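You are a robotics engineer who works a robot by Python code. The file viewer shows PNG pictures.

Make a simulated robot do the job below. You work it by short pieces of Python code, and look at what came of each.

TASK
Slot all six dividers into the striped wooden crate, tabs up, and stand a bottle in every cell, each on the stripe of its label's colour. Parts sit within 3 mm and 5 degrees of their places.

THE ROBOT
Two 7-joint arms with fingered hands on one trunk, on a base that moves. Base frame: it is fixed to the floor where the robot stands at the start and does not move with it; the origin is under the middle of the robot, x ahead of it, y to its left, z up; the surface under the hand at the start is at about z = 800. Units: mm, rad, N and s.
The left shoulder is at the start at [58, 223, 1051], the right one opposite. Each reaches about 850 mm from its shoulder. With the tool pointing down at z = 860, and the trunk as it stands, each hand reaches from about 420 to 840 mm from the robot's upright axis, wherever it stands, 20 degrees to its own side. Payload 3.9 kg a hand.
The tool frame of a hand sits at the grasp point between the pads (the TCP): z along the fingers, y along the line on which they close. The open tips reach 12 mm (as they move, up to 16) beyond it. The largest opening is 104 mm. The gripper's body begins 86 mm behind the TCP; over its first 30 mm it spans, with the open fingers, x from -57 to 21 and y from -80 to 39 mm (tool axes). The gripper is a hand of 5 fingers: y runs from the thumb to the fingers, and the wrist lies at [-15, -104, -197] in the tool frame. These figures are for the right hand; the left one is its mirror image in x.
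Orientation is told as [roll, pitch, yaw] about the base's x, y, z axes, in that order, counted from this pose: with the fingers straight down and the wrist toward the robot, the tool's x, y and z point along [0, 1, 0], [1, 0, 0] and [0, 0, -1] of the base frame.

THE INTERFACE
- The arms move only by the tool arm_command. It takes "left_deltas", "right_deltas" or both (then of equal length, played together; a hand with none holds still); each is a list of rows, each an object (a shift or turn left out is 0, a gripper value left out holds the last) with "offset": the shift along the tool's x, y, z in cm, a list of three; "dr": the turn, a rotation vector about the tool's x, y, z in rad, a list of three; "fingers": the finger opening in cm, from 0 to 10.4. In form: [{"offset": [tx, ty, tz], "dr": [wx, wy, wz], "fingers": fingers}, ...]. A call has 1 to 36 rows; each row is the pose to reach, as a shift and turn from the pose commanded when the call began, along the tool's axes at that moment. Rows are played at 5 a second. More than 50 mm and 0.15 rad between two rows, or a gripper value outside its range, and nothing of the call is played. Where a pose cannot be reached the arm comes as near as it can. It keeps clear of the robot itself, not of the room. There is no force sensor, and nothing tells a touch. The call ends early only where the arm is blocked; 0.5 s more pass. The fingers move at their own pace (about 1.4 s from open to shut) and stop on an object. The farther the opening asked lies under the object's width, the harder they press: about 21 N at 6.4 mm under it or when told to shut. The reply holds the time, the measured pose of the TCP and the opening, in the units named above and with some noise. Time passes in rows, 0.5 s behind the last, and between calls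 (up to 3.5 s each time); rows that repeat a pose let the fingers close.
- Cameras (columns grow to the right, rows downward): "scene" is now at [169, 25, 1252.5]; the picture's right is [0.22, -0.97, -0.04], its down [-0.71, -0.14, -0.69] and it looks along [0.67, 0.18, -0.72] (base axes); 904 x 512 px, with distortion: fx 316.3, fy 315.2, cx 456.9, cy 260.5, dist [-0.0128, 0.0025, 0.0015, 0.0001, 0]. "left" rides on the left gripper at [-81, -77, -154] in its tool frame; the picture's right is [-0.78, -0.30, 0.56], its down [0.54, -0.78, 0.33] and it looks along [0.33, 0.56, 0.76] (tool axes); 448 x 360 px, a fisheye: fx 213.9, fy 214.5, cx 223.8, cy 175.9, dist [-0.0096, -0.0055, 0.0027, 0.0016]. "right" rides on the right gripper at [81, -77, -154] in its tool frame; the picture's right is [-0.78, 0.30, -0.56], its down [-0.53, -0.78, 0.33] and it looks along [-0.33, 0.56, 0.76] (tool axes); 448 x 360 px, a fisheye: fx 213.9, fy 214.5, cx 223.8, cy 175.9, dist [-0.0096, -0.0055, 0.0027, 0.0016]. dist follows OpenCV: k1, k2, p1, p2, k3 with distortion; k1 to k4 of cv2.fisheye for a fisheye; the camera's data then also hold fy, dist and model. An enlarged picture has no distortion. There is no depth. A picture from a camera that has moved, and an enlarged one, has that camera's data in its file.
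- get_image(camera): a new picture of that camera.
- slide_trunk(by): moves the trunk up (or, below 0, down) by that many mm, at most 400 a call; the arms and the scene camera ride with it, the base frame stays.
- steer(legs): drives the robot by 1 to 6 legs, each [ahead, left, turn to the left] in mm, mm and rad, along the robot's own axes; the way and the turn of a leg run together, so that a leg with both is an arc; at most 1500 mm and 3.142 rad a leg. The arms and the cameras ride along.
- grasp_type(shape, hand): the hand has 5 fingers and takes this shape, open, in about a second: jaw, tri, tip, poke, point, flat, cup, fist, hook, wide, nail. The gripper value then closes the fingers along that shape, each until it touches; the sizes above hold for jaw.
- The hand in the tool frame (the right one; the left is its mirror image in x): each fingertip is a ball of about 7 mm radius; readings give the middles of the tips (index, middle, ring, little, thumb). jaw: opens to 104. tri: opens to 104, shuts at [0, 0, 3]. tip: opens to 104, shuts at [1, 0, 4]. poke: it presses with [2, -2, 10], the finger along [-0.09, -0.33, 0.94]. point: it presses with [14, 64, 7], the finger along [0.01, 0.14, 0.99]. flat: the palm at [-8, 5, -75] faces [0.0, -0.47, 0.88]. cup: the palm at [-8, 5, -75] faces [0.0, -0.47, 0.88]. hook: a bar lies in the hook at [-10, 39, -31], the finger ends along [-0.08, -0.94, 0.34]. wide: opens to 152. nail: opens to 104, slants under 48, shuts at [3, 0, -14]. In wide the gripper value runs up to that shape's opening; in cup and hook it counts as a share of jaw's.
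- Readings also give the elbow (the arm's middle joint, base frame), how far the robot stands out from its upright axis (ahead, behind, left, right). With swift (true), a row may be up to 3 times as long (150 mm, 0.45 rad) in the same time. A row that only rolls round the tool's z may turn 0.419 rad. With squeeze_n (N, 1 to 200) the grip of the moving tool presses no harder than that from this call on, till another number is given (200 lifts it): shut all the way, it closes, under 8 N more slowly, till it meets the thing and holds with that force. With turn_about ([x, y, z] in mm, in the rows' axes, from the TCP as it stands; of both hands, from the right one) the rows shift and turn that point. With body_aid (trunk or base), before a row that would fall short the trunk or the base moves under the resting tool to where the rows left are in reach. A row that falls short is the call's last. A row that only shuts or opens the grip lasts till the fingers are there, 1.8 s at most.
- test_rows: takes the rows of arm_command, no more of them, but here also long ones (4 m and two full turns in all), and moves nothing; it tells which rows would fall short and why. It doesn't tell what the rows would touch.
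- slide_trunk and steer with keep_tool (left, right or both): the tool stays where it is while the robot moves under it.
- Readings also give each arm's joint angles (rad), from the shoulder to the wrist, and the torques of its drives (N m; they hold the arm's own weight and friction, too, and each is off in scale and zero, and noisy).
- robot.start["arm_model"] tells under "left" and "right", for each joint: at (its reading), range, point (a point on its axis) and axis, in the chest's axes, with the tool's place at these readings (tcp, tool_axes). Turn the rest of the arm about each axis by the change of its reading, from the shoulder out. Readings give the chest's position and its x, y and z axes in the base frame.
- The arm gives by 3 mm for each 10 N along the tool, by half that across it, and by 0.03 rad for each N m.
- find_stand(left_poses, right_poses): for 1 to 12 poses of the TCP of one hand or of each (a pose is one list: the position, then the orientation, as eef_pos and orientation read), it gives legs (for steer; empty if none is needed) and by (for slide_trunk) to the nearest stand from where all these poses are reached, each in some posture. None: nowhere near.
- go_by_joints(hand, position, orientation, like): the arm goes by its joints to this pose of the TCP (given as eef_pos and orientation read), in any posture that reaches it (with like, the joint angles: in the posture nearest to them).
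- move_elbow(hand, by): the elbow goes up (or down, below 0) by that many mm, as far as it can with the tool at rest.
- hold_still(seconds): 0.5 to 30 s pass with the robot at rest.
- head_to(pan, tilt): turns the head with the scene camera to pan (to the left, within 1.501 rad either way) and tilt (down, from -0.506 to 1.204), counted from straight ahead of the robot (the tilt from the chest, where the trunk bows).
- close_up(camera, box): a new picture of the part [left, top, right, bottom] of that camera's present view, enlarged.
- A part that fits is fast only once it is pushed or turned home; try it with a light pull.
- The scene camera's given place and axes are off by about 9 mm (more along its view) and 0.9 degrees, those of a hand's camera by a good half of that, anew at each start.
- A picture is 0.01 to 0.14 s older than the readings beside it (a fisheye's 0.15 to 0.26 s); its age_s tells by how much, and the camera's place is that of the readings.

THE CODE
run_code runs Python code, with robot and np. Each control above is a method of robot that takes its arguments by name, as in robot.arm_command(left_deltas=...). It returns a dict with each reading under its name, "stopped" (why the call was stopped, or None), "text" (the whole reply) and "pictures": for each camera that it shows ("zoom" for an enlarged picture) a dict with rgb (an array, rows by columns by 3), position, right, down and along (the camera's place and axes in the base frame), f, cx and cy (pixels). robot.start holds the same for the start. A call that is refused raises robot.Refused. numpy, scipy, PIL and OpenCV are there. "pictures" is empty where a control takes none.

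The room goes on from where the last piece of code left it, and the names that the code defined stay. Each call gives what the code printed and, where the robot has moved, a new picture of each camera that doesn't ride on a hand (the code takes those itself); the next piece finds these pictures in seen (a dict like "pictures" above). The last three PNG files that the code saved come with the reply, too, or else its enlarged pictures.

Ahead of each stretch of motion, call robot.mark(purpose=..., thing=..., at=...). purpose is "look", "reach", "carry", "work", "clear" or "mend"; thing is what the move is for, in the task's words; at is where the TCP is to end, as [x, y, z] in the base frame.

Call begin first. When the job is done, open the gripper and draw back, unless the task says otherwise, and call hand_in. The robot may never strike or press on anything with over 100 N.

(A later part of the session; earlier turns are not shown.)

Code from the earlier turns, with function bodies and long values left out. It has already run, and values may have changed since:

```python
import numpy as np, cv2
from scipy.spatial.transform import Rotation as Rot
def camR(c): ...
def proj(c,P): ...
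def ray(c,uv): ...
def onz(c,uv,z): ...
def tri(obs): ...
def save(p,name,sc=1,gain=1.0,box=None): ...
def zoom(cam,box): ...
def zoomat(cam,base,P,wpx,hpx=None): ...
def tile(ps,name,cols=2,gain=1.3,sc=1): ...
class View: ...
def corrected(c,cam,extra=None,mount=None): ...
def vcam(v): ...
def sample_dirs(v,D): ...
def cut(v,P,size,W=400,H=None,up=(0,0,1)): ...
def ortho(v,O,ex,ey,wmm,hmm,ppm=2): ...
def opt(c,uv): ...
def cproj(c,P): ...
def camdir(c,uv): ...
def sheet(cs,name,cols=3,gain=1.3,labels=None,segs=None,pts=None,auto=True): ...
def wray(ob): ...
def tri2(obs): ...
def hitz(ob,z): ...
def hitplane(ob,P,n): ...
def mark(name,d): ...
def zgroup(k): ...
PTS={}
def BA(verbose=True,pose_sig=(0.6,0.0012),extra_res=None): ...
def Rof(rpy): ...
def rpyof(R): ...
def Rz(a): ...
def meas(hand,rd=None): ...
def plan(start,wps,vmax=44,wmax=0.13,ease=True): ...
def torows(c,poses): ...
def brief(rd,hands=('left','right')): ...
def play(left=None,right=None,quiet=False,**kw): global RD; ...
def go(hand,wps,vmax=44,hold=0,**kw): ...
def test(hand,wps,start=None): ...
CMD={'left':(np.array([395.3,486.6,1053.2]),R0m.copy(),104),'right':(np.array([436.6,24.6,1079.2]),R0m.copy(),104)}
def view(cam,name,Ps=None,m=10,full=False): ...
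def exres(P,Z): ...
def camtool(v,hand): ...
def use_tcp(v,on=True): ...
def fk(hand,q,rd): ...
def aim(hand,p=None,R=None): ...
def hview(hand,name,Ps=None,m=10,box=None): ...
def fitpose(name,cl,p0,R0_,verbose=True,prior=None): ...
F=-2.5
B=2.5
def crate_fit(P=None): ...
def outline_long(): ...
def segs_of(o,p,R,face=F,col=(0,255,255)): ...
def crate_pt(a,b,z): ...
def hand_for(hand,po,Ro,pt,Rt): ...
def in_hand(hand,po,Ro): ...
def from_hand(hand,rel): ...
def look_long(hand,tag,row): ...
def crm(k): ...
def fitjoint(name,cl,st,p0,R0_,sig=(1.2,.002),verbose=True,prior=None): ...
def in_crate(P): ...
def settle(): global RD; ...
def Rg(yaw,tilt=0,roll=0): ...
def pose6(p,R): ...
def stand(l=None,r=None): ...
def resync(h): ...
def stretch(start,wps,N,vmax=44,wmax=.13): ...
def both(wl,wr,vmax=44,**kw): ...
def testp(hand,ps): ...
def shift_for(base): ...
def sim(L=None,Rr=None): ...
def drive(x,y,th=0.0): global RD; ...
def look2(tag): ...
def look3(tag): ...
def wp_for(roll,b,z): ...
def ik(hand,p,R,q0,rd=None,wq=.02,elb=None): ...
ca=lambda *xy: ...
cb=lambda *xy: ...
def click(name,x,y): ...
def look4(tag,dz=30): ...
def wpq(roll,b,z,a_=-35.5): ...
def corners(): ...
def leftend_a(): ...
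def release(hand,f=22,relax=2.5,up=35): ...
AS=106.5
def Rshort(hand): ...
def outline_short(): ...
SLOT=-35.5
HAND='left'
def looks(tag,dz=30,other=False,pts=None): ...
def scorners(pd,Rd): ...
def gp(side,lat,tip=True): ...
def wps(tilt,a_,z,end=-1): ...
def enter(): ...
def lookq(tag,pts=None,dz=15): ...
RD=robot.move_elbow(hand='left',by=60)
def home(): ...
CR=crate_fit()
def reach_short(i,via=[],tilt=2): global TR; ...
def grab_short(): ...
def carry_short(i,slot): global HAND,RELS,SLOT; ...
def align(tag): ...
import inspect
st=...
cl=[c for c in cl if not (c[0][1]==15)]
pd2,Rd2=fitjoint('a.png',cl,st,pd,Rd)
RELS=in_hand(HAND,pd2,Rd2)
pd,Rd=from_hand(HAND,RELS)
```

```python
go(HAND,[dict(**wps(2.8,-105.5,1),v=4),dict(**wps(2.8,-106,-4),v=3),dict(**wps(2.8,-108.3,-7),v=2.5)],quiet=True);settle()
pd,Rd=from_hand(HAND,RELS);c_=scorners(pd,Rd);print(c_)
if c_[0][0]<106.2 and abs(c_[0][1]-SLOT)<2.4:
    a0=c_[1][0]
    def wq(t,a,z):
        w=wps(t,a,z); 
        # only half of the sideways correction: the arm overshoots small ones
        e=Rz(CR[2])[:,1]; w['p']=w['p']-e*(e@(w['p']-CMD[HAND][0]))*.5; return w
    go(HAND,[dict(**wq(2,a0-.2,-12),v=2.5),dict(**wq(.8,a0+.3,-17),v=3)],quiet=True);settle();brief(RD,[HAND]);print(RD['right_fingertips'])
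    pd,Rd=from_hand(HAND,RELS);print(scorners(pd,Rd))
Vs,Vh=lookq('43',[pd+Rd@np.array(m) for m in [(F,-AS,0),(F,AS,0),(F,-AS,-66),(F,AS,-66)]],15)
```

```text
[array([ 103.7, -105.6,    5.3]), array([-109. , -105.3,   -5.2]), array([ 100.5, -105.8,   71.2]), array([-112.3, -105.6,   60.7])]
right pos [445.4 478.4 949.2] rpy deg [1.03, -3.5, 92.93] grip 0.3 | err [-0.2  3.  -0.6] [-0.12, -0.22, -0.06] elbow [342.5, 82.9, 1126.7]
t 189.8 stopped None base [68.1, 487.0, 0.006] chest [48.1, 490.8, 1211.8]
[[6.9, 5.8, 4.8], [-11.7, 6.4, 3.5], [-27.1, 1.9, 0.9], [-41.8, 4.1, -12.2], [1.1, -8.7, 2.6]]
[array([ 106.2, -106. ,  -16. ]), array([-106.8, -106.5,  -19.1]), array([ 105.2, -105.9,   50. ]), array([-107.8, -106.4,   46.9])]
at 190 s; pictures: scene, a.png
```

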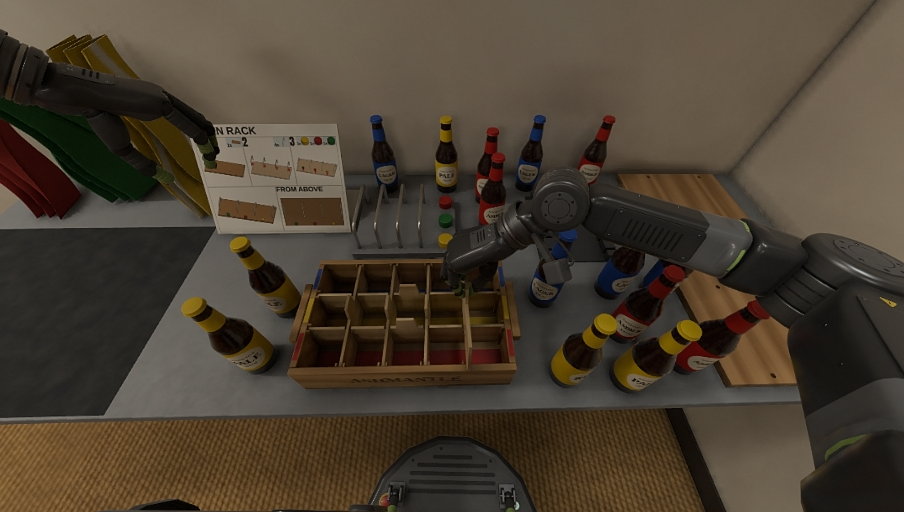

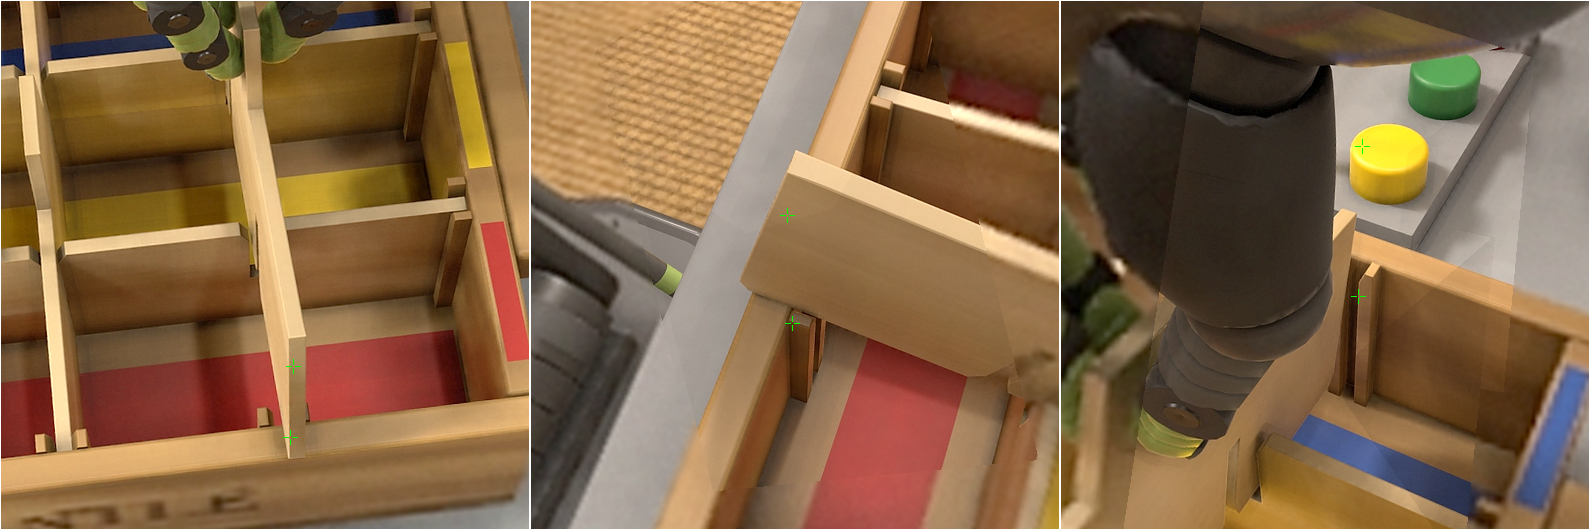

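```python
Vs,Vh=looks('44',dz=15)
```

```text
at 190 s; pictures: a.png
```

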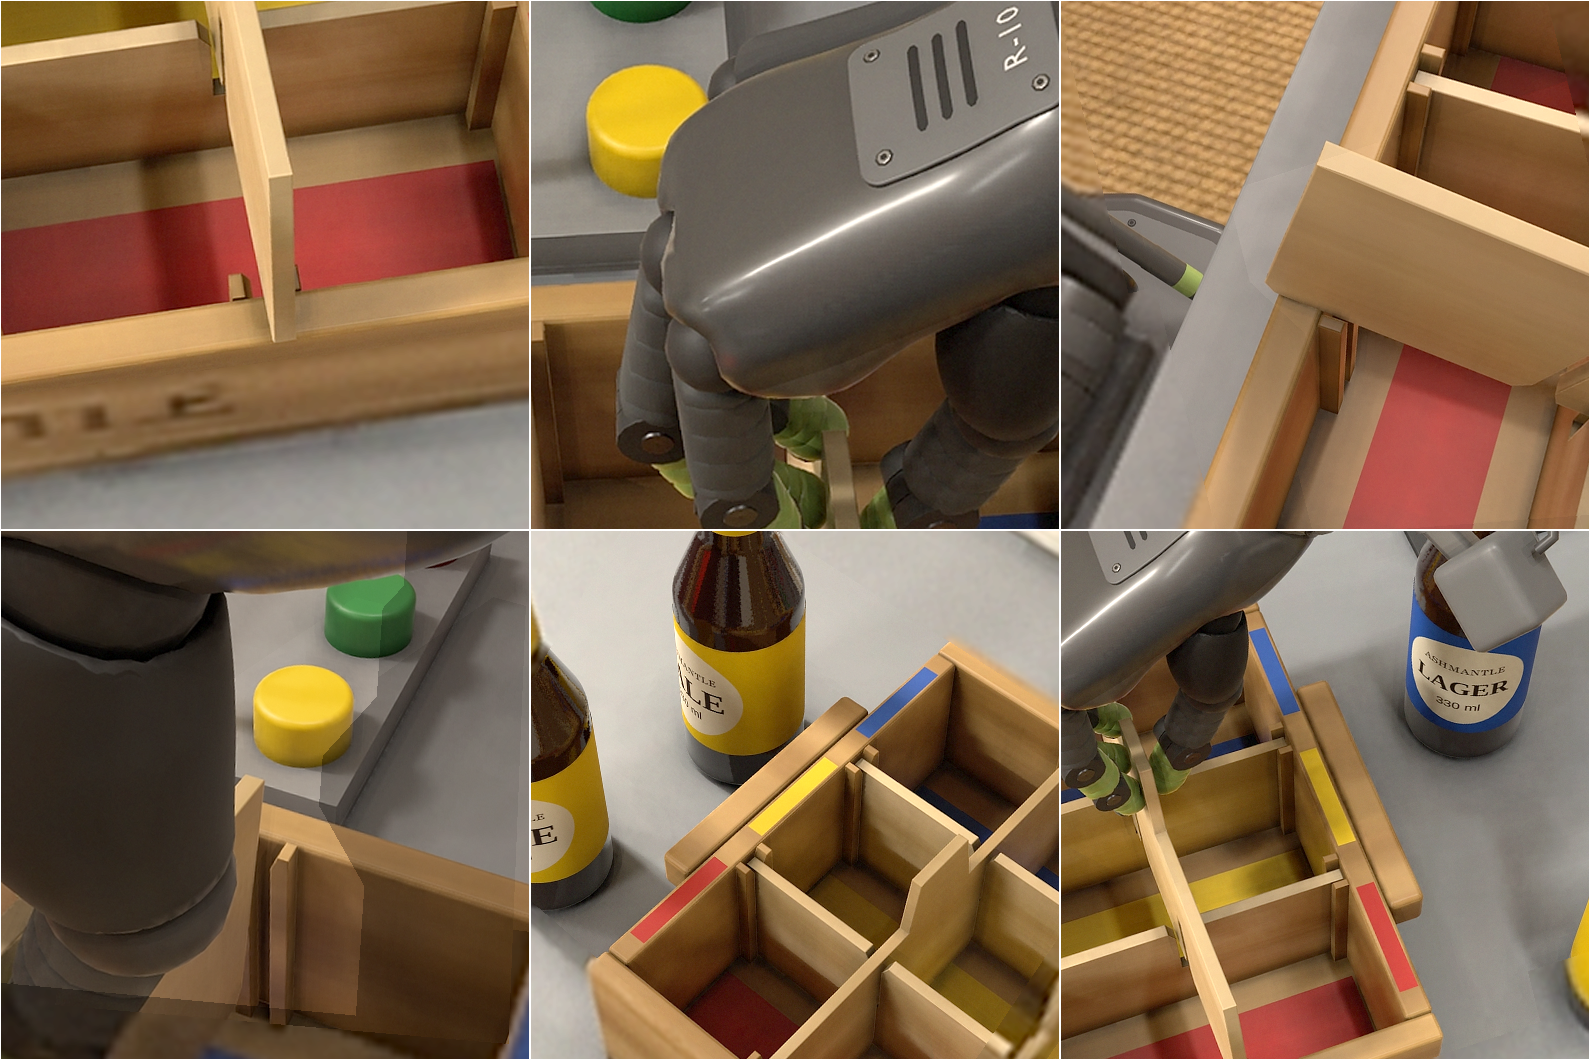

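```python
cl=[((F,AS,0),[(289,176),(1318,164)]),((B,AS,0),[(269,178),(1325,142)]),((F,AS,-66),[(293,338),(1267,283)]),((B,AS,-66),[(273,341)]),((F,AS-3,-70),[(1277,296)]),((F,-AS,0),[(263,781)]),((B,-AS,0),[(246,776)]),((F,-15,30),[(846,431)]),((B,-15,30),[(821,432)])]
st=[(gp(-1,8.1),[(229,275)]),(gp(-1,5.1),[(241,274)]),(gp(-1,-5.1),[(1346,323)]),(gp(-1,-8.1),[(1341,335)]),(gp(-1,-5.1,False),[(1322,314)]),(gp(1,-5.1,False),[(286,843)]),(gp(1,-8.1,False),[(297,846)]),(gp(1,-5.1),[(277,860)]),(gp(1,-8.1),[(288,864)]),
('Lb_bo',[(924,668)]),('Lb_bi',[(938,676)]),('Lb_fi',[(870,738)]),('Lb_fo',[(856,730)]),('Ly_bo',[(822,758)]),('Ly_bi',[(837,767)]),('Ly_fi',[(764,838)]),('Ly_fo',[(749,829)]),('Lr_bo',[(714,857)]),('Lr_bi',[(729,866)]),('Lr_fi',[(645,942)]),('Lr_fo',[(631,932)]),('Rb_bi',[(1249,631)]),('Rb_bo',[(1264,628)]),('Ry_fi',[(1337,844)]),('Ry_fo',[(1354,840)]),('Rr_fi',[(1400,991)]),('Rr_fo',[(1418,986)])]
pd,Rd=from_hand(HAND,RELS)
pd2,Rd2=fitjoint('a.png',cl,st,pd,Rd); print(scorners(pd2,Rd2))
print(in_hand(HAND,pd2,Rd2)[0],RELS[0], np.degrees(Rot.from_matrix(RELS[1].T@in_hand(HAND,pd2,Rd2)[1]).as_rotvec()))
for m in [(0,15,30),(0,-15,30),(0,20,0),(0,-20,0),(0,35.5,-35),(0,35.5,-70),(0,-35.5,-35),(0,-35.5,-70)]: 
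    P=pd2+Rd2@np.array(m); print(m,in_crate(P),meas(HAND)[1].T@(P-meas(HAND)[0]))
```

```text
fit p [442.6 476.7 933.4] rpy [11.8, -0.66, 93.55] sd [0.2 0.2 0.3] [0.22, 0.13, 0.1]
 res obj [0.3, 0.4, 0.6, 0.3, 0.3, 0.2, 0.1, 0.7, 0.4, 0.3, 0.2, 0.1] static [0.2, 0.3, 0.3, 0.3, 0.3, 0.2, 0.4, 0.2, 0.3, 0.6, 0.1, 0.9, 0.3, 1.5, 0.6, 1.2, 1.0, 0.6, 0.3, 0.8, 0.5, 0.4, 0.5, 0.9, 0.5, 0.2, 0.4]
 views [('S44', [-0.1, 0.4, -0.6], [0.07, 0.0, 0.06]), ('R44', [-0.6, -1.0, -1.2], [0.03, -0.02, 0.14])]
[array([  86.8, -105.7,  -37.7]), array([-121.7, -108.2,    5.9]), array([ 100.3, -106.3,   26.9]), array([-108.2, -108.8,   70.5])]
[ 2.6 -2.5 15.8] [-0.1 -1.1 16.1] [12.6 -0.7  0.5]
(0, 15, 30) [ -12.5 -108.    81.1] [ 11.8  -1.  -16.5]
(0, -15, 30) [  16.8 -107.7   75. ] [-17.7  -1.  -10.9]
(0, 20, 0) [ -23.6 -107.8   52.8] [22.3 -2.5 12. ]
(0, -20, 0) [  15.6 -107.3   44.6] [-17.   -2.5  19.5]
(0, 35.5, -35) [ -45.9 -107.7   21.7] [44.  -4.3 43.4]
(0, 35.5, -70) [ -53.1 -107.3  -12.6] [50.6 -6.  77.8]
(0, -35.5, -35) [  23.6 -106.8    7.2] [-25.7  -4.2  56.7]
(0, -35.5, -70) [  16.4 -106.5  -27.1] [-19.2  -6.   91.1]
at 190 s; pictures: none, as the robot has not moved
```

```python
RELS=in_hand(HAND,pd2,Rd2)
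robot.mark(purpose='mend',thing='short divider',at=crate_pt(0,SLOT,955).round(1).tolist())
w=[dict(**wps(10.5,90,-30,1),v=4),dict(**wps(8.5,97,-22,1),v=5),dict(**wps(6,103.5,-14,1),v=4),dict(**wps(5,107.3,-13.5,1),v=2.5)]
for x in w: print(x['p'],np.degrees(Rot.from_matrix(x['R']).as_euler('xyz')))
wf=wps(0,106.5,-71,1); q,e,pts=ik('right',wf['p'],wf['R'],RD['right_joint angles']); print(wf['p'],q,e,pts[3],pts[5])
ps=plan(CMD['right'],w,10,wmax=.03);testp('right',ps)
play(right=ps,quiet=True);settle();brief(RD,[HAND]);print(RD['right_fingertips'])
pd,Rd=from_hand(HAND,RELS);print(scorners(pd,Rd))
Vs,Vh=looks('45',dz=20)
```

```text
[446.5 476.6 955.5] [ 177.     0.1 -177.5]
[450.1 476.8 960.2] [ 177.     2.1 -177.5]
[452.4 476.9 964.1] [ 177.     4.6 -177.5]
[454.6 477.  962.9] [ 177.     5.6 -177.5]
[446.3 476.6 896.4] [ 1.1  0.7 -1.5  2.   1.3 -0.8 -0.4] 8.217267554630939e-05 [ 331.4   75.1 1100.1] [ 431.   361.  1087.2]
right 7 every row is in reach
right pos [453.2 479.  964.4] rpy deg [-5.84, -2.81, 92.93] grip 1.2 | err [-1.4  2.   1.5] [-0.19, -0.29, 0.14] elbow [347.4, 79.7, 1139.8]
t 192.2 stopped None base [68.1, 487.0, 0.006] chest [47.8, 490.7, 1211.8]
[[4.8, 5.9, 4.7], [-11.7, 6.4, 3.5], [-27.1, 1.9, 0.9], [-41.8, 4.1, -12.2], [0.2, -8.5, 3.5]]
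[array([ 106.2, -107.3,  -11.2]), array([-106.1, -108. ,    7.1]), array([ 111.8, -107.2,   54.5]), array([-100.4, -107.9,   72.9])]
at 192 s; pictures: scene, a.png
```

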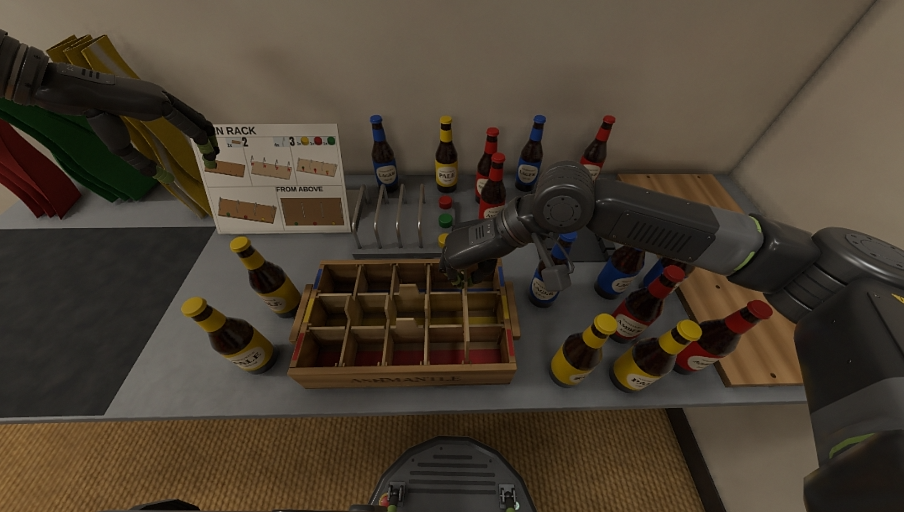

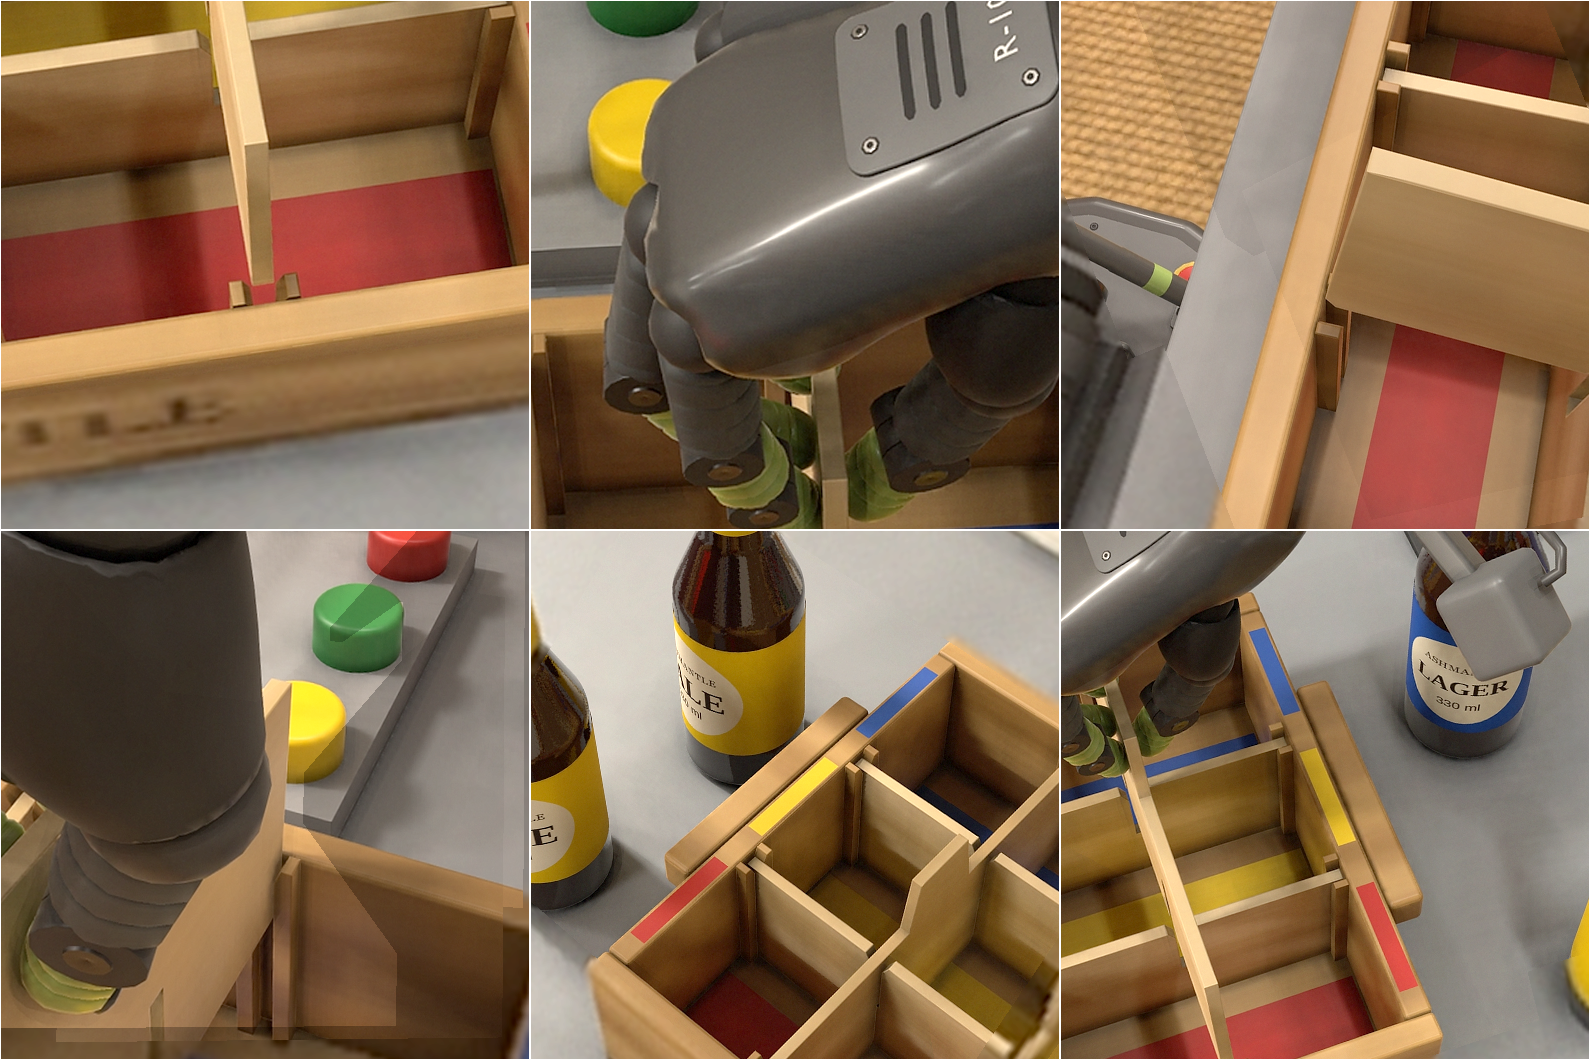

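```python
cl=[((F,AS,0),[(267,143),(1367,170)]),((B,AS,0),[(246,145),(1373,146)]),((F,AS,-66),[(272,282),(1329,300)]),((B,AS,-66),[(252,284)]),((F,-AS,0),[(291,682)]),((B,-AS,0),[(274,678)]),((F,-15,30),[(836,371)]),((B,-15,30),[(812,372)]),((F,-32.5,-35),[(151,1005)]),((F,-38.5,-35),[(163,986)])]
st=[(gp(-1,8.1),[(229,283)]),(gp(-1,5.1),[(241,281)]),(gp(-1,-5.1),[(284,275),(1342,328)]),(gp(-1,-8.1),[(296,274),(1338,340)]),(gp(-1,-5.1,False),[(1318,321)]),(gp(1,-5.1,False),[(290,857)]),(gp(1,-8.1,False),[(301,860)]),(gp(1,-5.1),[(281,874)]),(gp(1,-8.1),[(292,878)]),
('Lb_bo',[(924,668)]),('Lb_bi',[(938,676)]),('Lb_fi',[(870,738)]),('Lb_fo',[(856,730)]),('Ly_bo',[(822,758)]),('Ly_bi',[(837,767)]),('Ly_fi',[(764,838)]),('Ly_fo',[(749,829)]),('Lr_bo',[(714,857)]),('Lr_bi',[(729,866)]),('Lr_fi',[(645,942)]),('Lr_fo',[(631,932)]),('Rb_bi',[(1249,631)]),('Rb_bo',[(1264,628)]),('Ry_fi',[(1337,844)]),('Ry_fo',[(1354,840)]),('Rr_fi',[(1400,991)]),('Rr_fo',[(1418,986)])]
pd,Rd=from_hand(HAND,RELS)
pd2,Rd2=fitjoint('a.png',cl,st,pd,Rd); print(scorners(pd2,Rd2))
print(in_hand(HAND,pd2,Rd2)[0],RELS[0], np.degrees(Rot.from_matrix(RELS[1].T@in_hand(HAND,pd2,Rd2)[1]).as_rotvec()))
```

```text
fit p [453.1 478.6 947.3] rpy [5.71, 0.33, 92.59] sd [0.2 0.2 0.3] [0.2, 0.14, 0.09]
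 res obj [0.0, 0.3, 0.6, 0.2, 0.2, 0.4, 0.2, 0.3, 0.5, 0.5, 0.4, 0.6, 0.4] static [0.1, 0.1, 0.1, 0.3, 0.4, 0.5, 0.2, 0.2, 0.2, 0.3, 0.4, 0.6, 0.1, 0.9, 0.4, 1.4, 0.6, 1.2, 0.9, 0.6, 0.4, 0.9, 0.5, 0.5, 0.3, 1.0, 0.5, 0.3, 0.3]
 views [('S45', [-0.5, -0.0, -0.6], [0.04, 0.03, 0.03]), ('R45', [-1.0, -0.8, 1.4], [0.04, 0.08, 0.06])]
[array([ 106. , -107.3,  -13.7]), array([-105.9, -105.7,    7.5]), array([ 112.6, -107. ,   52. ]), array([ -99.4, -105.4,   73.2])]
[ 1.9 -1.2 17. ] [ 2.6 -2.5 15.8] [ 0.8  0.2 -0.6]
at 192 s; pictures: none, as the robot has not moved
```

```python
RELS=in_hand(HAND,pd2,Rd2)
robot.mark(purpose='carry',thing='short divider',at=crate_pt(0,SLOT,899).round(1).tolist())
def wq(t,a,z,end):
    w=wps(t,a,z,end); e=Rz(CR[2])[:,1]; w['p']=w['p']-e*(e@(w['p']-CMD[HAND][0]))*.5; return w
w=[dict(**wq(4,107,-14,1),v=3),dict(**wq(2.2,107.3,-15,1),v=3),dict(**wq(.8,106.8,-18,1),v=3)]
play(right=plan(CMD['right'],w,10,wmax=.014),quiet=True);settle();brief(RD,[HAND]);print(RD['right_fingertips'])
pd,Rd=from_hand(HAND,RELS);print(scorners(pd,Rd))
Vs,Vh=lookq('46',[pd+Rd@np.array(m) for m in [(F,-AS,0),(F,AS,0),(F,-AS,-66),(F,AS,-66)]],15)
```

```text
right pos [446.5 478.9 950.8] rpy deg [-10.6, -3.09, 93.45] grip 1.0 | err [-1.3  2.4  1.1] [-0.21, -0.13, -0.03] elbow [338.5, 73.7, 1132.3]
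t 194.7 stopped None base [68.1, 487.0, 0.006] chest [45.6, 490.8, 1213.3]
[[4.8, 5.9, 4.7], [-11.7, 6.4, 3.5], [-27.1, 1.9, 0.9], [-41.8, 4.1, -12.2], [0.2, -8.5, 3.5]]
[array([ 106.7, -106.1,  -18.7]), array([-106.3, -105.6,  -15.2]), array([ 107.8, -106.1,   47.2]), array([-105.2, -105.6,   50.8])]
at 195 s; pictures: scene, a.png
```

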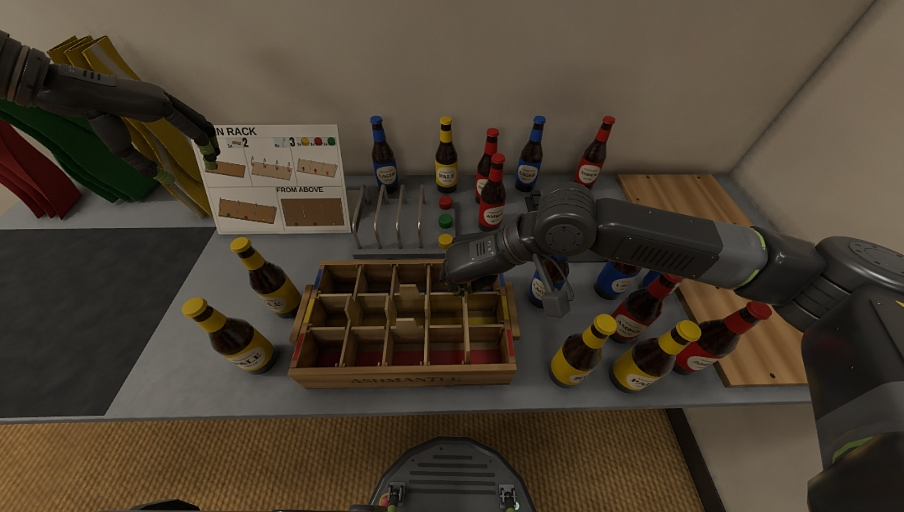

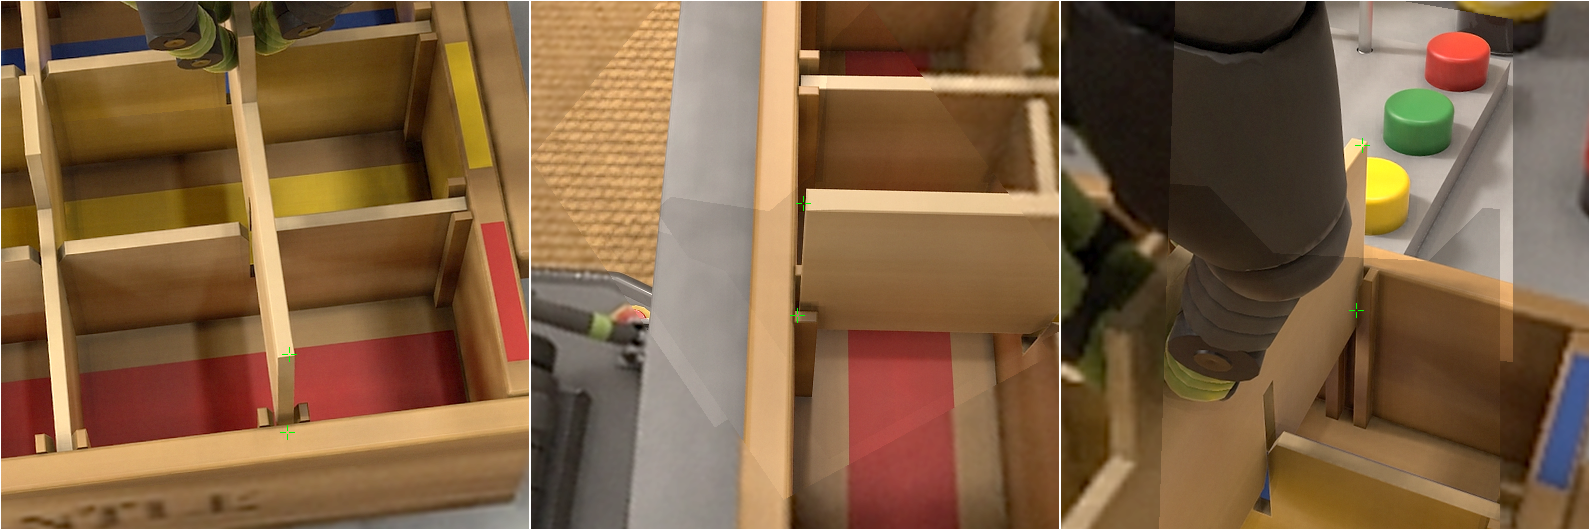

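```python
pd,Rd=from_hand(HAND,RELS);cc=in_crate(pd);dz=cc[2]+5
w0=wps(0,106.5,-71,1)
c=CMD[HAND][0]; xy=(c*.4+w0['p']*.6)*[1,1,0]
go(HAND,[dict(p=xy+[0,0,c[2]-12],R=w0['R'],v=6),dict(p=xy+[0,0,c[2]-dz+8],v=9),dict(p=xy+[0,0,c[2]-dz-3],v=4)],quiet=True);settle();brief(RD,[HAND]);print(RD[HAND+'_fingertips'])
pd,Rd=from_hand(HAND,RELS);print(scorners(pd,Rd))
Vs,Vh=lookq('47',[pd+Rd@np.array(m) for m in [(F,-AS,0),(F,AS,0)]],0)
```

```text
right pos [444.1 479.4 895. ] rpy deg [-11.69, -3.15, 93.45] grip 1.0 | err [-2.7  3.3  2.3] [-0.14, -0.25, -0.25] elbow [329.8, 73.9, 1104.9]
t 197.3 stopped None base [68.1, 487.0, 0.006] chest [45.5, 490.7, 1213.5]
[[4.8, 5.9, 4.7], [-11.7, 6.4, 3.5], [-27.1, 1.9, 0.9], [-41.8, 4.1, -12.2], [0.2, -8.5, 3.5]]
[array([ 105.9, -105.5,  -72.5]), array([-107.1, -104.7,  -73. ]), array([ 105.8, -105.6,   -6.5]), array([-107.2, -104.8,   -7. ])]
at 197 s; pictures: scene, a.png
```

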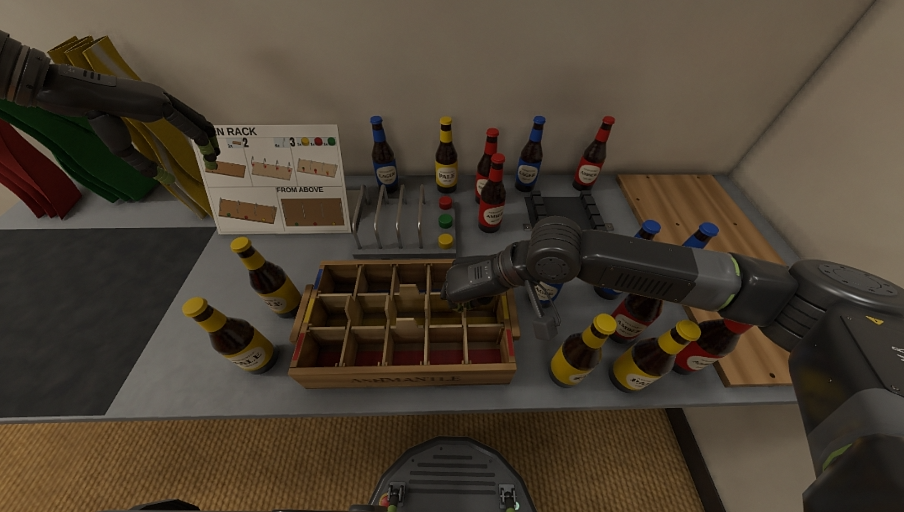

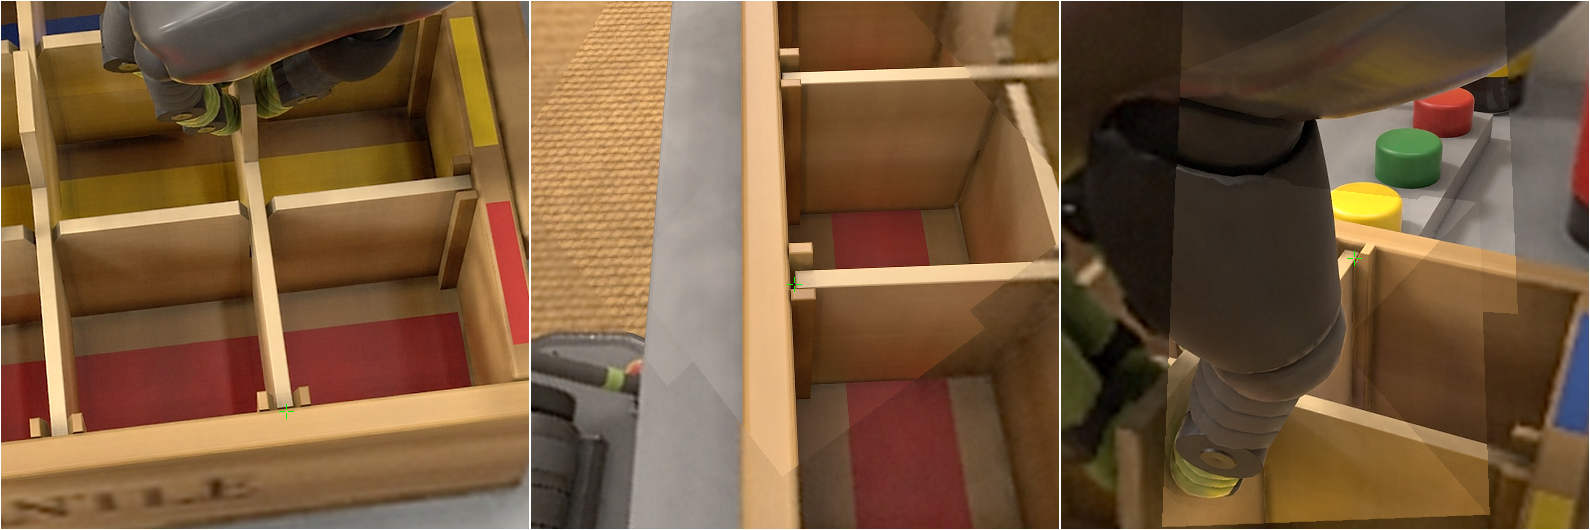

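```python
import dis
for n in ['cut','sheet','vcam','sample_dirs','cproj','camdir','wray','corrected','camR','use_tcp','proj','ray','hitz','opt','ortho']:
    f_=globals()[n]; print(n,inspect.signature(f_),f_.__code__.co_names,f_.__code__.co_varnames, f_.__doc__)
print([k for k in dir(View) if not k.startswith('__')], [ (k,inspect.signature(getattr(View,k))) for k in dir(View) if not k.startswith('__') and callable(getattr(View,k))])
print(Vs.__dict__.keys()); print({k:(type(v)) for k,v in Vs.__dict__.items()})
c_=cut(Vs,crate_pt(0,0,885),100,50); print(type(c_), c_.keys() if isinstance(c_,dict) else len(c_))
print({k:(v if k!='rgb' else v.shape) for k,v in c_.items()} if isinstance(c_,dict) else None)
print(PTS['Y4'],PTS['Y1'])
```

```text
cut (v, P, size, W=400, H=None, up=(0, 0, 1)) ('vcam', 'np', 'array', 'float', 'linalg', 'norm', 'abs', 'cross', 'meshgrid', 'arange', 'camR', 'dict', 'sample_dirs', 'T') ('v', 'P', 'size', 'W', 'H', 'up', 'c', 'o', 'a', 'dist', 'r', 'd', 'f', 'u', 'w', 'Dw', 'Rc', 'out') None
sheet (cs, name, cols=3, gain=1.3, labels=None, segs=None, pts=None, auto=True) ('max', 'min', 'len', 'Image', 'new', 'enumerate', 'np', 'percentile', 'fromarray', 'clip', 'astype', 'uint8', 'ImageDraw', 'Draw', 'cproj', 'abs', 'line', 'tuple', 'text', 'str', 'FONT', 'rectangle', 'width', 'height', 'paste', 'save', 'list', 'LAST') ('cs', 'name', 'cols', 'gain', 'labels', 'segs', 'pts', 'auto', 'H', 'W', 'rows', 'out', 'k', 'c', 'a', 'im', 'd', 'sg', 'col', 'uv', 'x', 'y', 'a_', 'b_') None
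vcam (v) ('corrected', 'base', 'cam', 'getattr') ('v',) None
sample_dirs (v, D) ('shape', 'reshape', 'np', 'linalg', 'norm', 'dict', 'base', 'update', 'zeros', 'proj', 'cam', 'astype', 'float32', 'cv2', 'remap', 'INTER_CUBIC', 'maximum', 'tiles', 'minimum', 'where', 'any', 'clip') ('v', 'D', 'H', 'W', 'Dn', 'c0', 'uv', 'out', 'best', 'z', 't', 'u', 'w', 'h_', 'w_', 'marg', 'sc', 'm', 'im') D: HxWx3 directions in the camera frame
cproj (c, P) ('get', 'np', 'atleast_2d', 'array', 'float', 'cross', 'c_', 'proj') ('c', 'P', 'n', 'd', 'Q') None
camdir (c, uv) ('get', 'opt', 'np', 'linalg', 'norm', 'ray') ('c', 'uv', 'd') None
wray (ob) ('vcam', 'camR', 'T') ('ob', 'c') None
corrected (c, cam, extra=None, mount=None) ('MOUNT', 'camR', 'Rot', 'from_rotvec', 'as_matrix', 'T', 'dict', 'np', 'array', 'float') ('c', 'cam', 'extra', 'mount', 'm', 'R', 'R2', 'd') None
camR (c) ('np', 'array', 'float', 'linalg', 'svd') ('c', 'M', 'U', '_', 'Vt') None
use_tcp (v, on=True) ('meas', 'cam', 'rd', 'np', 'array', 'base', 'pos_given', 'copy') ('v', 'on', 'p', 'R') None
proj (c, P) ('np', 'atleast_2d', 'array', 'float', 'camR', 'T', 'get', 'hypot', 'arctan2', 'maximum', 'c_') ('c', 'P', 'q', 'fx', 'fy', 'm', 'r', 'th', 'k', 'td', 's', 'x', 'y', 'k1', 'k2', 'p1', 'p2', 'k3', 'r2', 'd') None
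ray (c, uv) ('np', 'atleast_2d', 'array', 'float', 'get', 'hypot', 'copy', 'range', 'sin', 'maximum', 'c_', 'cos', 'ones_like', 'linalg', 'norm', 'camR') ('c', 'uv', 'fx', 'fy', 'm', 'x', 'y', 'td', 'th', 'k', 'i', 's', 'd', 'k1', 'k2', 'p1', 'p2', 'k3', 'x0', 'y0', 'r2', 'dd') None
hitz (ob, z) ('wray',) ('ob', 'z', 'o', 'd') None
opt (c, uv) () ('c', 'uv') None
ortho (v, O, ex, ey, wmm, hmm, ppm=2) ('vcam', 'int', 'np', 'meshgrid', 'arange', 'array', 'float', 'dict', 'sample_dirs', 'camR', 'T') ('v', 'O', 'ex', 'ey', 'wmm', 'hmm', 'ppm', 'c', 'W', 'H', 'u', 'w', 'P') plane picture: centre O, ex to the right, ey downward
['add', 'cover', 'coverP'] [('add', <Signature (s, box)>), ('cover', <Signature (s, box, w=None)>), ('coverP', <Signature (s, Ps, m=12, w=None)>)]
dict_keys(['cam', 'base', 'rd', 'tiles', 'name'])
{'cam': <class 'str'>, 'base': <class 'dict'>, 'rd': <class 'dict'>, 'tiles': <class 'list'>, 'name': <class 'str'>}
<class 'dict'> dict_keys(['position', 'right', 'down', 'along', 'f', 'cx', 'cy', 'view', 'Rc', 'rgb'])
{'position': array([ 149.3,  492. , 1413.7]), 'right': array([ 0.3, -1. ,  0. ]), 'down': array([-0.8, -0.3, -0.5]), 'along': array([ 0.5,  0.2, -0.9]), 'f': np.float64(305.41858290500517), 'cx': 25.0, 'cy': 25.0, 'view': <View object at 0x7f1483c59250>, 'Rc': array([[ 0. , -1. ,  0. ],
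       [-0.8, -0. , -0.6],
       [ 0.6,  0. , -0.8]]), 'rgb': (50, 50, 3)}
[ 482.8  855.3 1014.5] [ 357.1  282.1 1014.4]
at 197 s; pictures: none, as the robot has not moved
```

```python
def bbox(P): 
    P=np.array(P,float); return [np.r_[P[:2]+[dx,dy],z] for dx in(-35,35) for dy in(-35,35) for z in (800,930)]+[np.r_[P[:2]+[dx,dy],1020] for dx in(-18,18) for dy in(-18,18)]
Vs=view('scene','S50',[bbox(PTS[k]) for k in ['B4','Y3','R3','Y4','Y5','Y1']],4)
cs=[cut(Vs,np.r_[PTS[k][:2],905],sz,520,1040) for k,sz in [('Y3',115),('R3',115),('Y5',105)]]
sheet(cs,'a.png',pts=[np.r_[PTS[k][:2],z] for k in ['Y3','R3','Y5'] for z in (802,1014.4)])
```

```text
at 197 s; pictures: a.png
```

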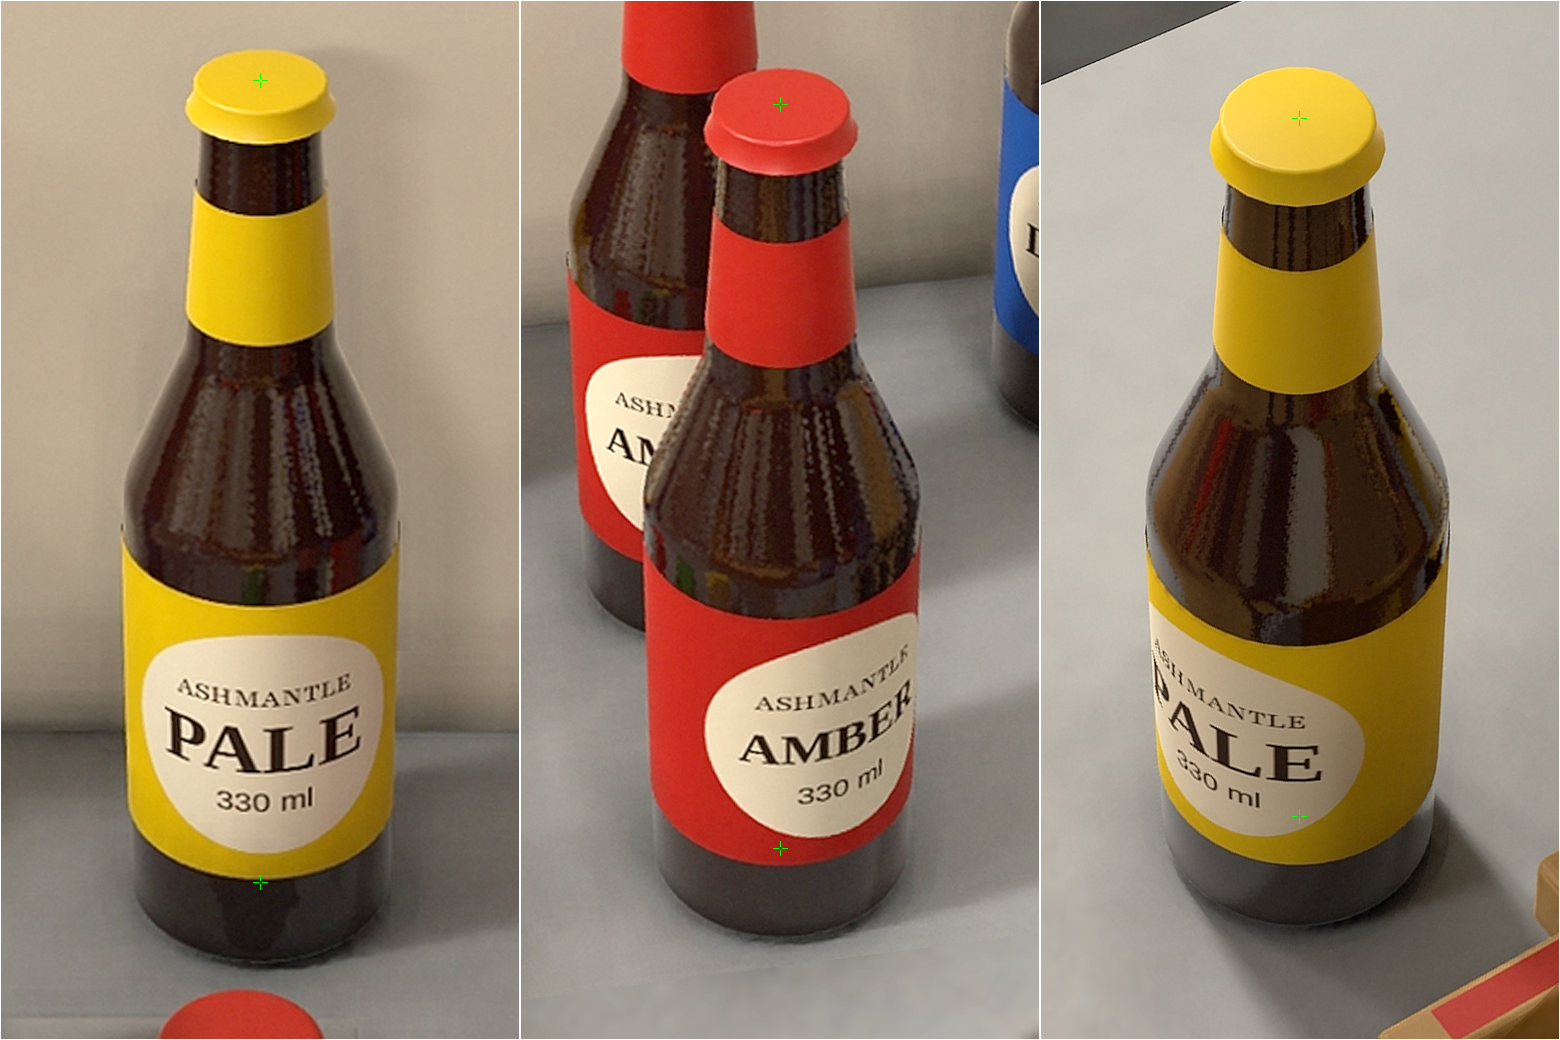

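```python
def prof(k,L,Rr,front):
    P=PTS[k]
    def dist(xy):
        o,d=wray(click('a.png',*xy)); n=np.cross(d,[0,0,1.]); n/=np.linalg.norm(n); return (P-o)@n
    l,r=dist(L),dist(Rr); rad=abs(l-r)/2; off=(l+r)/2
    o,d=wray(click('a.png',*front)); dh=d[:2]/np.linalg.norm(d[:2]); t=((P[:2]-o[:2])@dh-rad)/np.linalg.norm(d[:2])
    return round(rad,2),round(off,2),round((o+t*d)[2],1)
D={'Y3':dict(cap=((193,81),(328,81),(260,113)),skirt=((186,108),(336,108),(260,144)),neck=((199,150),(323,150),(260,144)),nl_top=((194,195),(328,195),(260,215)),nl_bot=((186,315),(334,315),(260,346)),body=((124,490),(398,490),(260,580)),l_top=((122,545),(400,545),(260,606)),l_bot=((128,815),(393,815),(260,879)),base=((135,885),(387,885),(260,960))),
'R3':dict(cap=((711,104),(851,104),(780,141)),skirt=((704,133),(859,133),(780,175)),nl_top=((712,218),(849,218),(780,243)),nl_bot=((704,330),(857,330),(780,367)),l_top=((643,555),(921,555),(780,619)),l_bot=((651,790),(911,790),(780,865)),base=((658,860),(904,860),(780,934))),
'Y5':dict(cap=((1219,118),(1377,118),(1298,170)),skirt=((1210,148),(1386,148),(1298,207)),nl_top=((1220,235),(1376,235),(1298,272)),nl_bot=((1212,335),(1383,335),(1298,395)),l_top=((1146,555),(1449,555),(1298,646)),l_bot=((1159,765),(1438,765),(1298,865)),base=((1166,830),(1433,830),(1298,924)))}
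for k,dd in D.items():
    print(k,{n:prof(k,*v) for n,v in dd.items()})
```

```text
Y3 {'cap': (np.float64(13.91), np.float64(-0.1), np.float64(1014.4)), 'skirt': (np.float64(15.52), np.float64(-0.21), np.float64(1008.2)), 'neck': (np.float64(12.92), np.float64(-0.21), np.float64(1006.7)), 'nl_top': (np.float64(14.06), np.float64(-0.21), np.float64(990.7)), 'nl_bot': (np.float64(15.83), np.float64(-0.0), np.float64(960.0)), 'body': (np.float64(30.12), np.float64(-0.22), np.float64(909.9)), 'l_top': (np.float64(30.84), np.float64(-0.22), np.float64(903.6)), 'l_bot': (np.float64(30.78), np.float64(-0.12), np.float64(828.1)), 'base': (np.float64(29.63), np.float64(-0.23), np.float64(803.3))}
R3 {'cap': (np.float64(14.09), np.float64(-0.2), np.float64(1015.2)), 'skirt': (np.float64(15.69), np.float64(-0.3), np.float64(1008.2)), 'nl_top': (np.float64(14.13), np.float64(-0.1), np.float64(990.4)), 'nl_bot': (np.float64(16.18), np.float64(-0.11), np.float64(960.3)), 'l_top': (np.float64(30.96), np.float64(-0.44), np.float64(903.3)), 'l_bot': (np.float64(30.67), np.float64(-0.24), np.float64(827.7)), 'base': (np.float64(29.55), np.float64(-0.24), np.float64(803.6))}
Y5 {'cap': (np.float64(13.96), np.float64(0.35), np.float64(1015.1)), 'skirt': (np.float64(15.69), np.float64(0.36), np.float64(1007.9)), 'nl_top': (np.float64(14.3), np.float64(0.37), np.float64(990.3)), 'nl_bot': (np.float64(16.19), np.float64(0.47), np.float64(959.8)), 'l_top': (np.float64(30.9), np.float64(0.51), np.float64(903.1)), 'l_bot': (np.float64(30.76), np.float64(0.33), np.float64(827.5)), 'base': (np.float64(30.2), np.float64(0.11), np.float64(804.0))}
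at 197 s; pictures: none, as the robot has not moved
```

```python
ROW={'R':-71,'Y':0,'B':71}
def cell(r,c,z): return crate_pt(ROW[r],(c-2)*71,z)
ZP=1003.; ZC=1155.; ZS=1011.
def trip(k,c,y0,y1,t=0,via=[]):
    P=PTS[k]
    return [(np.r_[P[:2],1060],Rg(y0,t)),(np.r_[P[:2],ZP],Rg(y0,t)),(np.r_[P[:2],1090],Rg(y0,t))]+via+[(cell(k[0],c,ZC),Rg(y1,t)),(cell(k[0],c,ZS),Rg(y1,t)),(cell(k[0],c,1060),Rg(y1,t))]
up=[(CMD['right'][0]+[0,0,160],Rg(80))]
print('A right 1'); sim(None,up+trip('B1',4,45,60)+trip('Y1',1,70,88)+trip('R1',4,45,88))
print('A right 2'); sim(None,up+trip('B2',1,30,75)+trip('Y2',0,55,88))
print('A right 3'); sim(None,up+trip('B3',0,20,75)+trip('R2',0,40,88))
print('A left'); sim(trip('Y4',3,-45,-85)+trip('Y5',4,-55,-85),None)
for k,y in [('B1',45),('Y1',70),('Y1',90),('R1',45),('B2',30),('Y2',55),('B3',20),('R2',40)]:
    q,e,pts=ik('right',np.r_[PTS[k][:2],ZP],Rg(y),RD['right_joint angles'],elb=1170); print(k,y,q.round(2).tolist(),round(e,1),pts[3].round())
```

```text
A right 1
every row is in reach
A right 2
every row is in reach
A right 3
every row is in reach
A left
every row is in reach
B1 45 [1.31, 1.05, -1.28, 1.98, 1.38, -1.04, 0.15] 0.0 [ 263.   -7. 1170.]
Y1 70 [0.72, 1.4, -0.7, 2.41, 1.68, -1.06, -0.31] 0.0 [ 144.  -54. 1170.]
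Y1 90 [0.99, 1.33, -0.97, 2.28, 1.9, -1.17, -0.72] 0.0 [ 172.  -48. 1170.]
R1 45 [0.07, 1.44, -0.0, 2.05, 1.68, -1.06, -0.34] 0.0 [ 110.  -59. 1170.]
B2 30 [1.11, 1.27, -1.04, 1.79, 1.48, -1.03, -0.04] 0.0 [ 194.  -41. 1170.]
Y2 55 [2.1, 1.84, -2.04, 2.31, 1.79, -1.1, -0.52] 0.0 [  30.  -55. 1170.]
B3 20 [0.87, 1.36, -0.77, 1.64, 1.53, -1.04, -0.15] 0.0 [ 160.  -51. 1170.]
R2 40 [2.04, 1.88, -1.94, 1.99, 1.83, -1.14, -0.63] 0.0 [  16.  -52. 1170.]
at 197 s; pictures: scene
```

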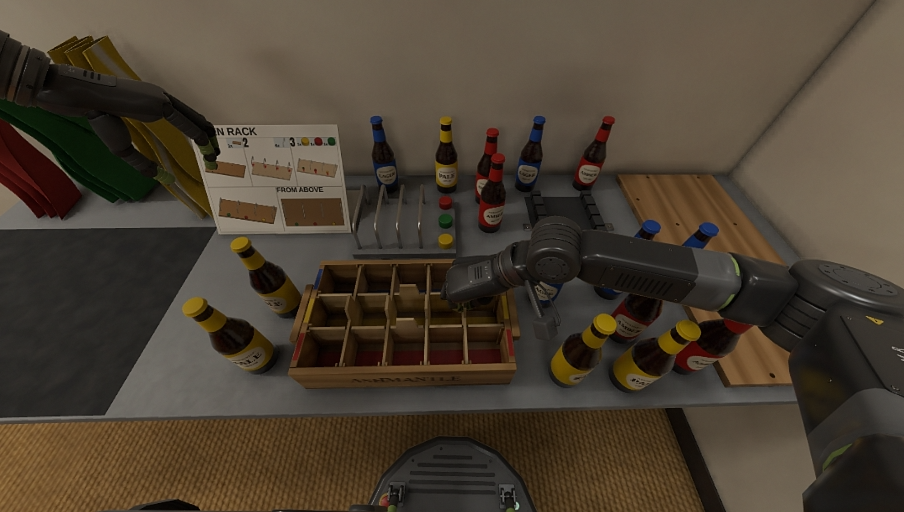

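```python
for base in [(175,436,0.006)]:
    S=shift_for(base); m=lambda L:[S(p,R) for p,R in L]
    lane=[(np.array([620,590,ZC]),Rg(50,0))]
    print(base)
    print('R3'); sim(None,up+m(trip('R3',3,20,90,0,lane)))
    print('R4'); sim(None,up+m(trip('R4',2,18,100,0,lane)))
    for y1 in (90,110):
        print('R4 c1',y1); sim(None,up+m(trip('R4',1,18,y1,0,lane)))
    for t in (5,8,11):
        print('R5',t); sim(None,up+m(trip('R5',3,-7,90,t,[(np.array([780,180,1130]),Rg(10,t)),(np.array([620,590,ZC]),Rg(50,t))])))
        print('B5',t); sim(None,up+m([(np.r_[PTS['B5'][:2],z],Rg(7,t)) for z in (1050,ZP,1070)]+[(cell('B',2,ZC),Rg(50,t))]))
    for t in (0,4,8):
        print('B4',t); sim(m([(np.r_[PTS['B4'][:2],z],Rg(3,t)) for z in (1050,ZP,1120)]+[(cell('B',3,ZC),Rg(-40,t)),(cell('B',3,ZS),Rg(-40,t))]),None)
        print('Y3',t); sim(m([(np.r_[PTS['Y3'][:2],z],Rg(-10,t)) for z in (1050,ZP,1120)]+[(cell('Y',2,ZC),Rg(-85,t)),(cell('Y',2,ZS),Rg(-85,t))]),None)
```

```text
(175, 436, 0.006)
R3
every row is in reach
R4
every row is in reach
R4 c1 90
every row is in reach
R4 c1 110
every row is in reach
R5 5
every row is in reach
B5 5
every row is in reach
R5 8
every row is in reach
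B5 8
every row is in reach
R5 11
every row is in reach
B5 11
every row is in reach
B4 0
every row is in reach
Y3 0
every row is in reach
B4 4
every row is in reach
Y3 4
every row is in reach
B4 8
every row is in reach
Y3 8
every row is in reach
at 197 s; pictures: scene
```

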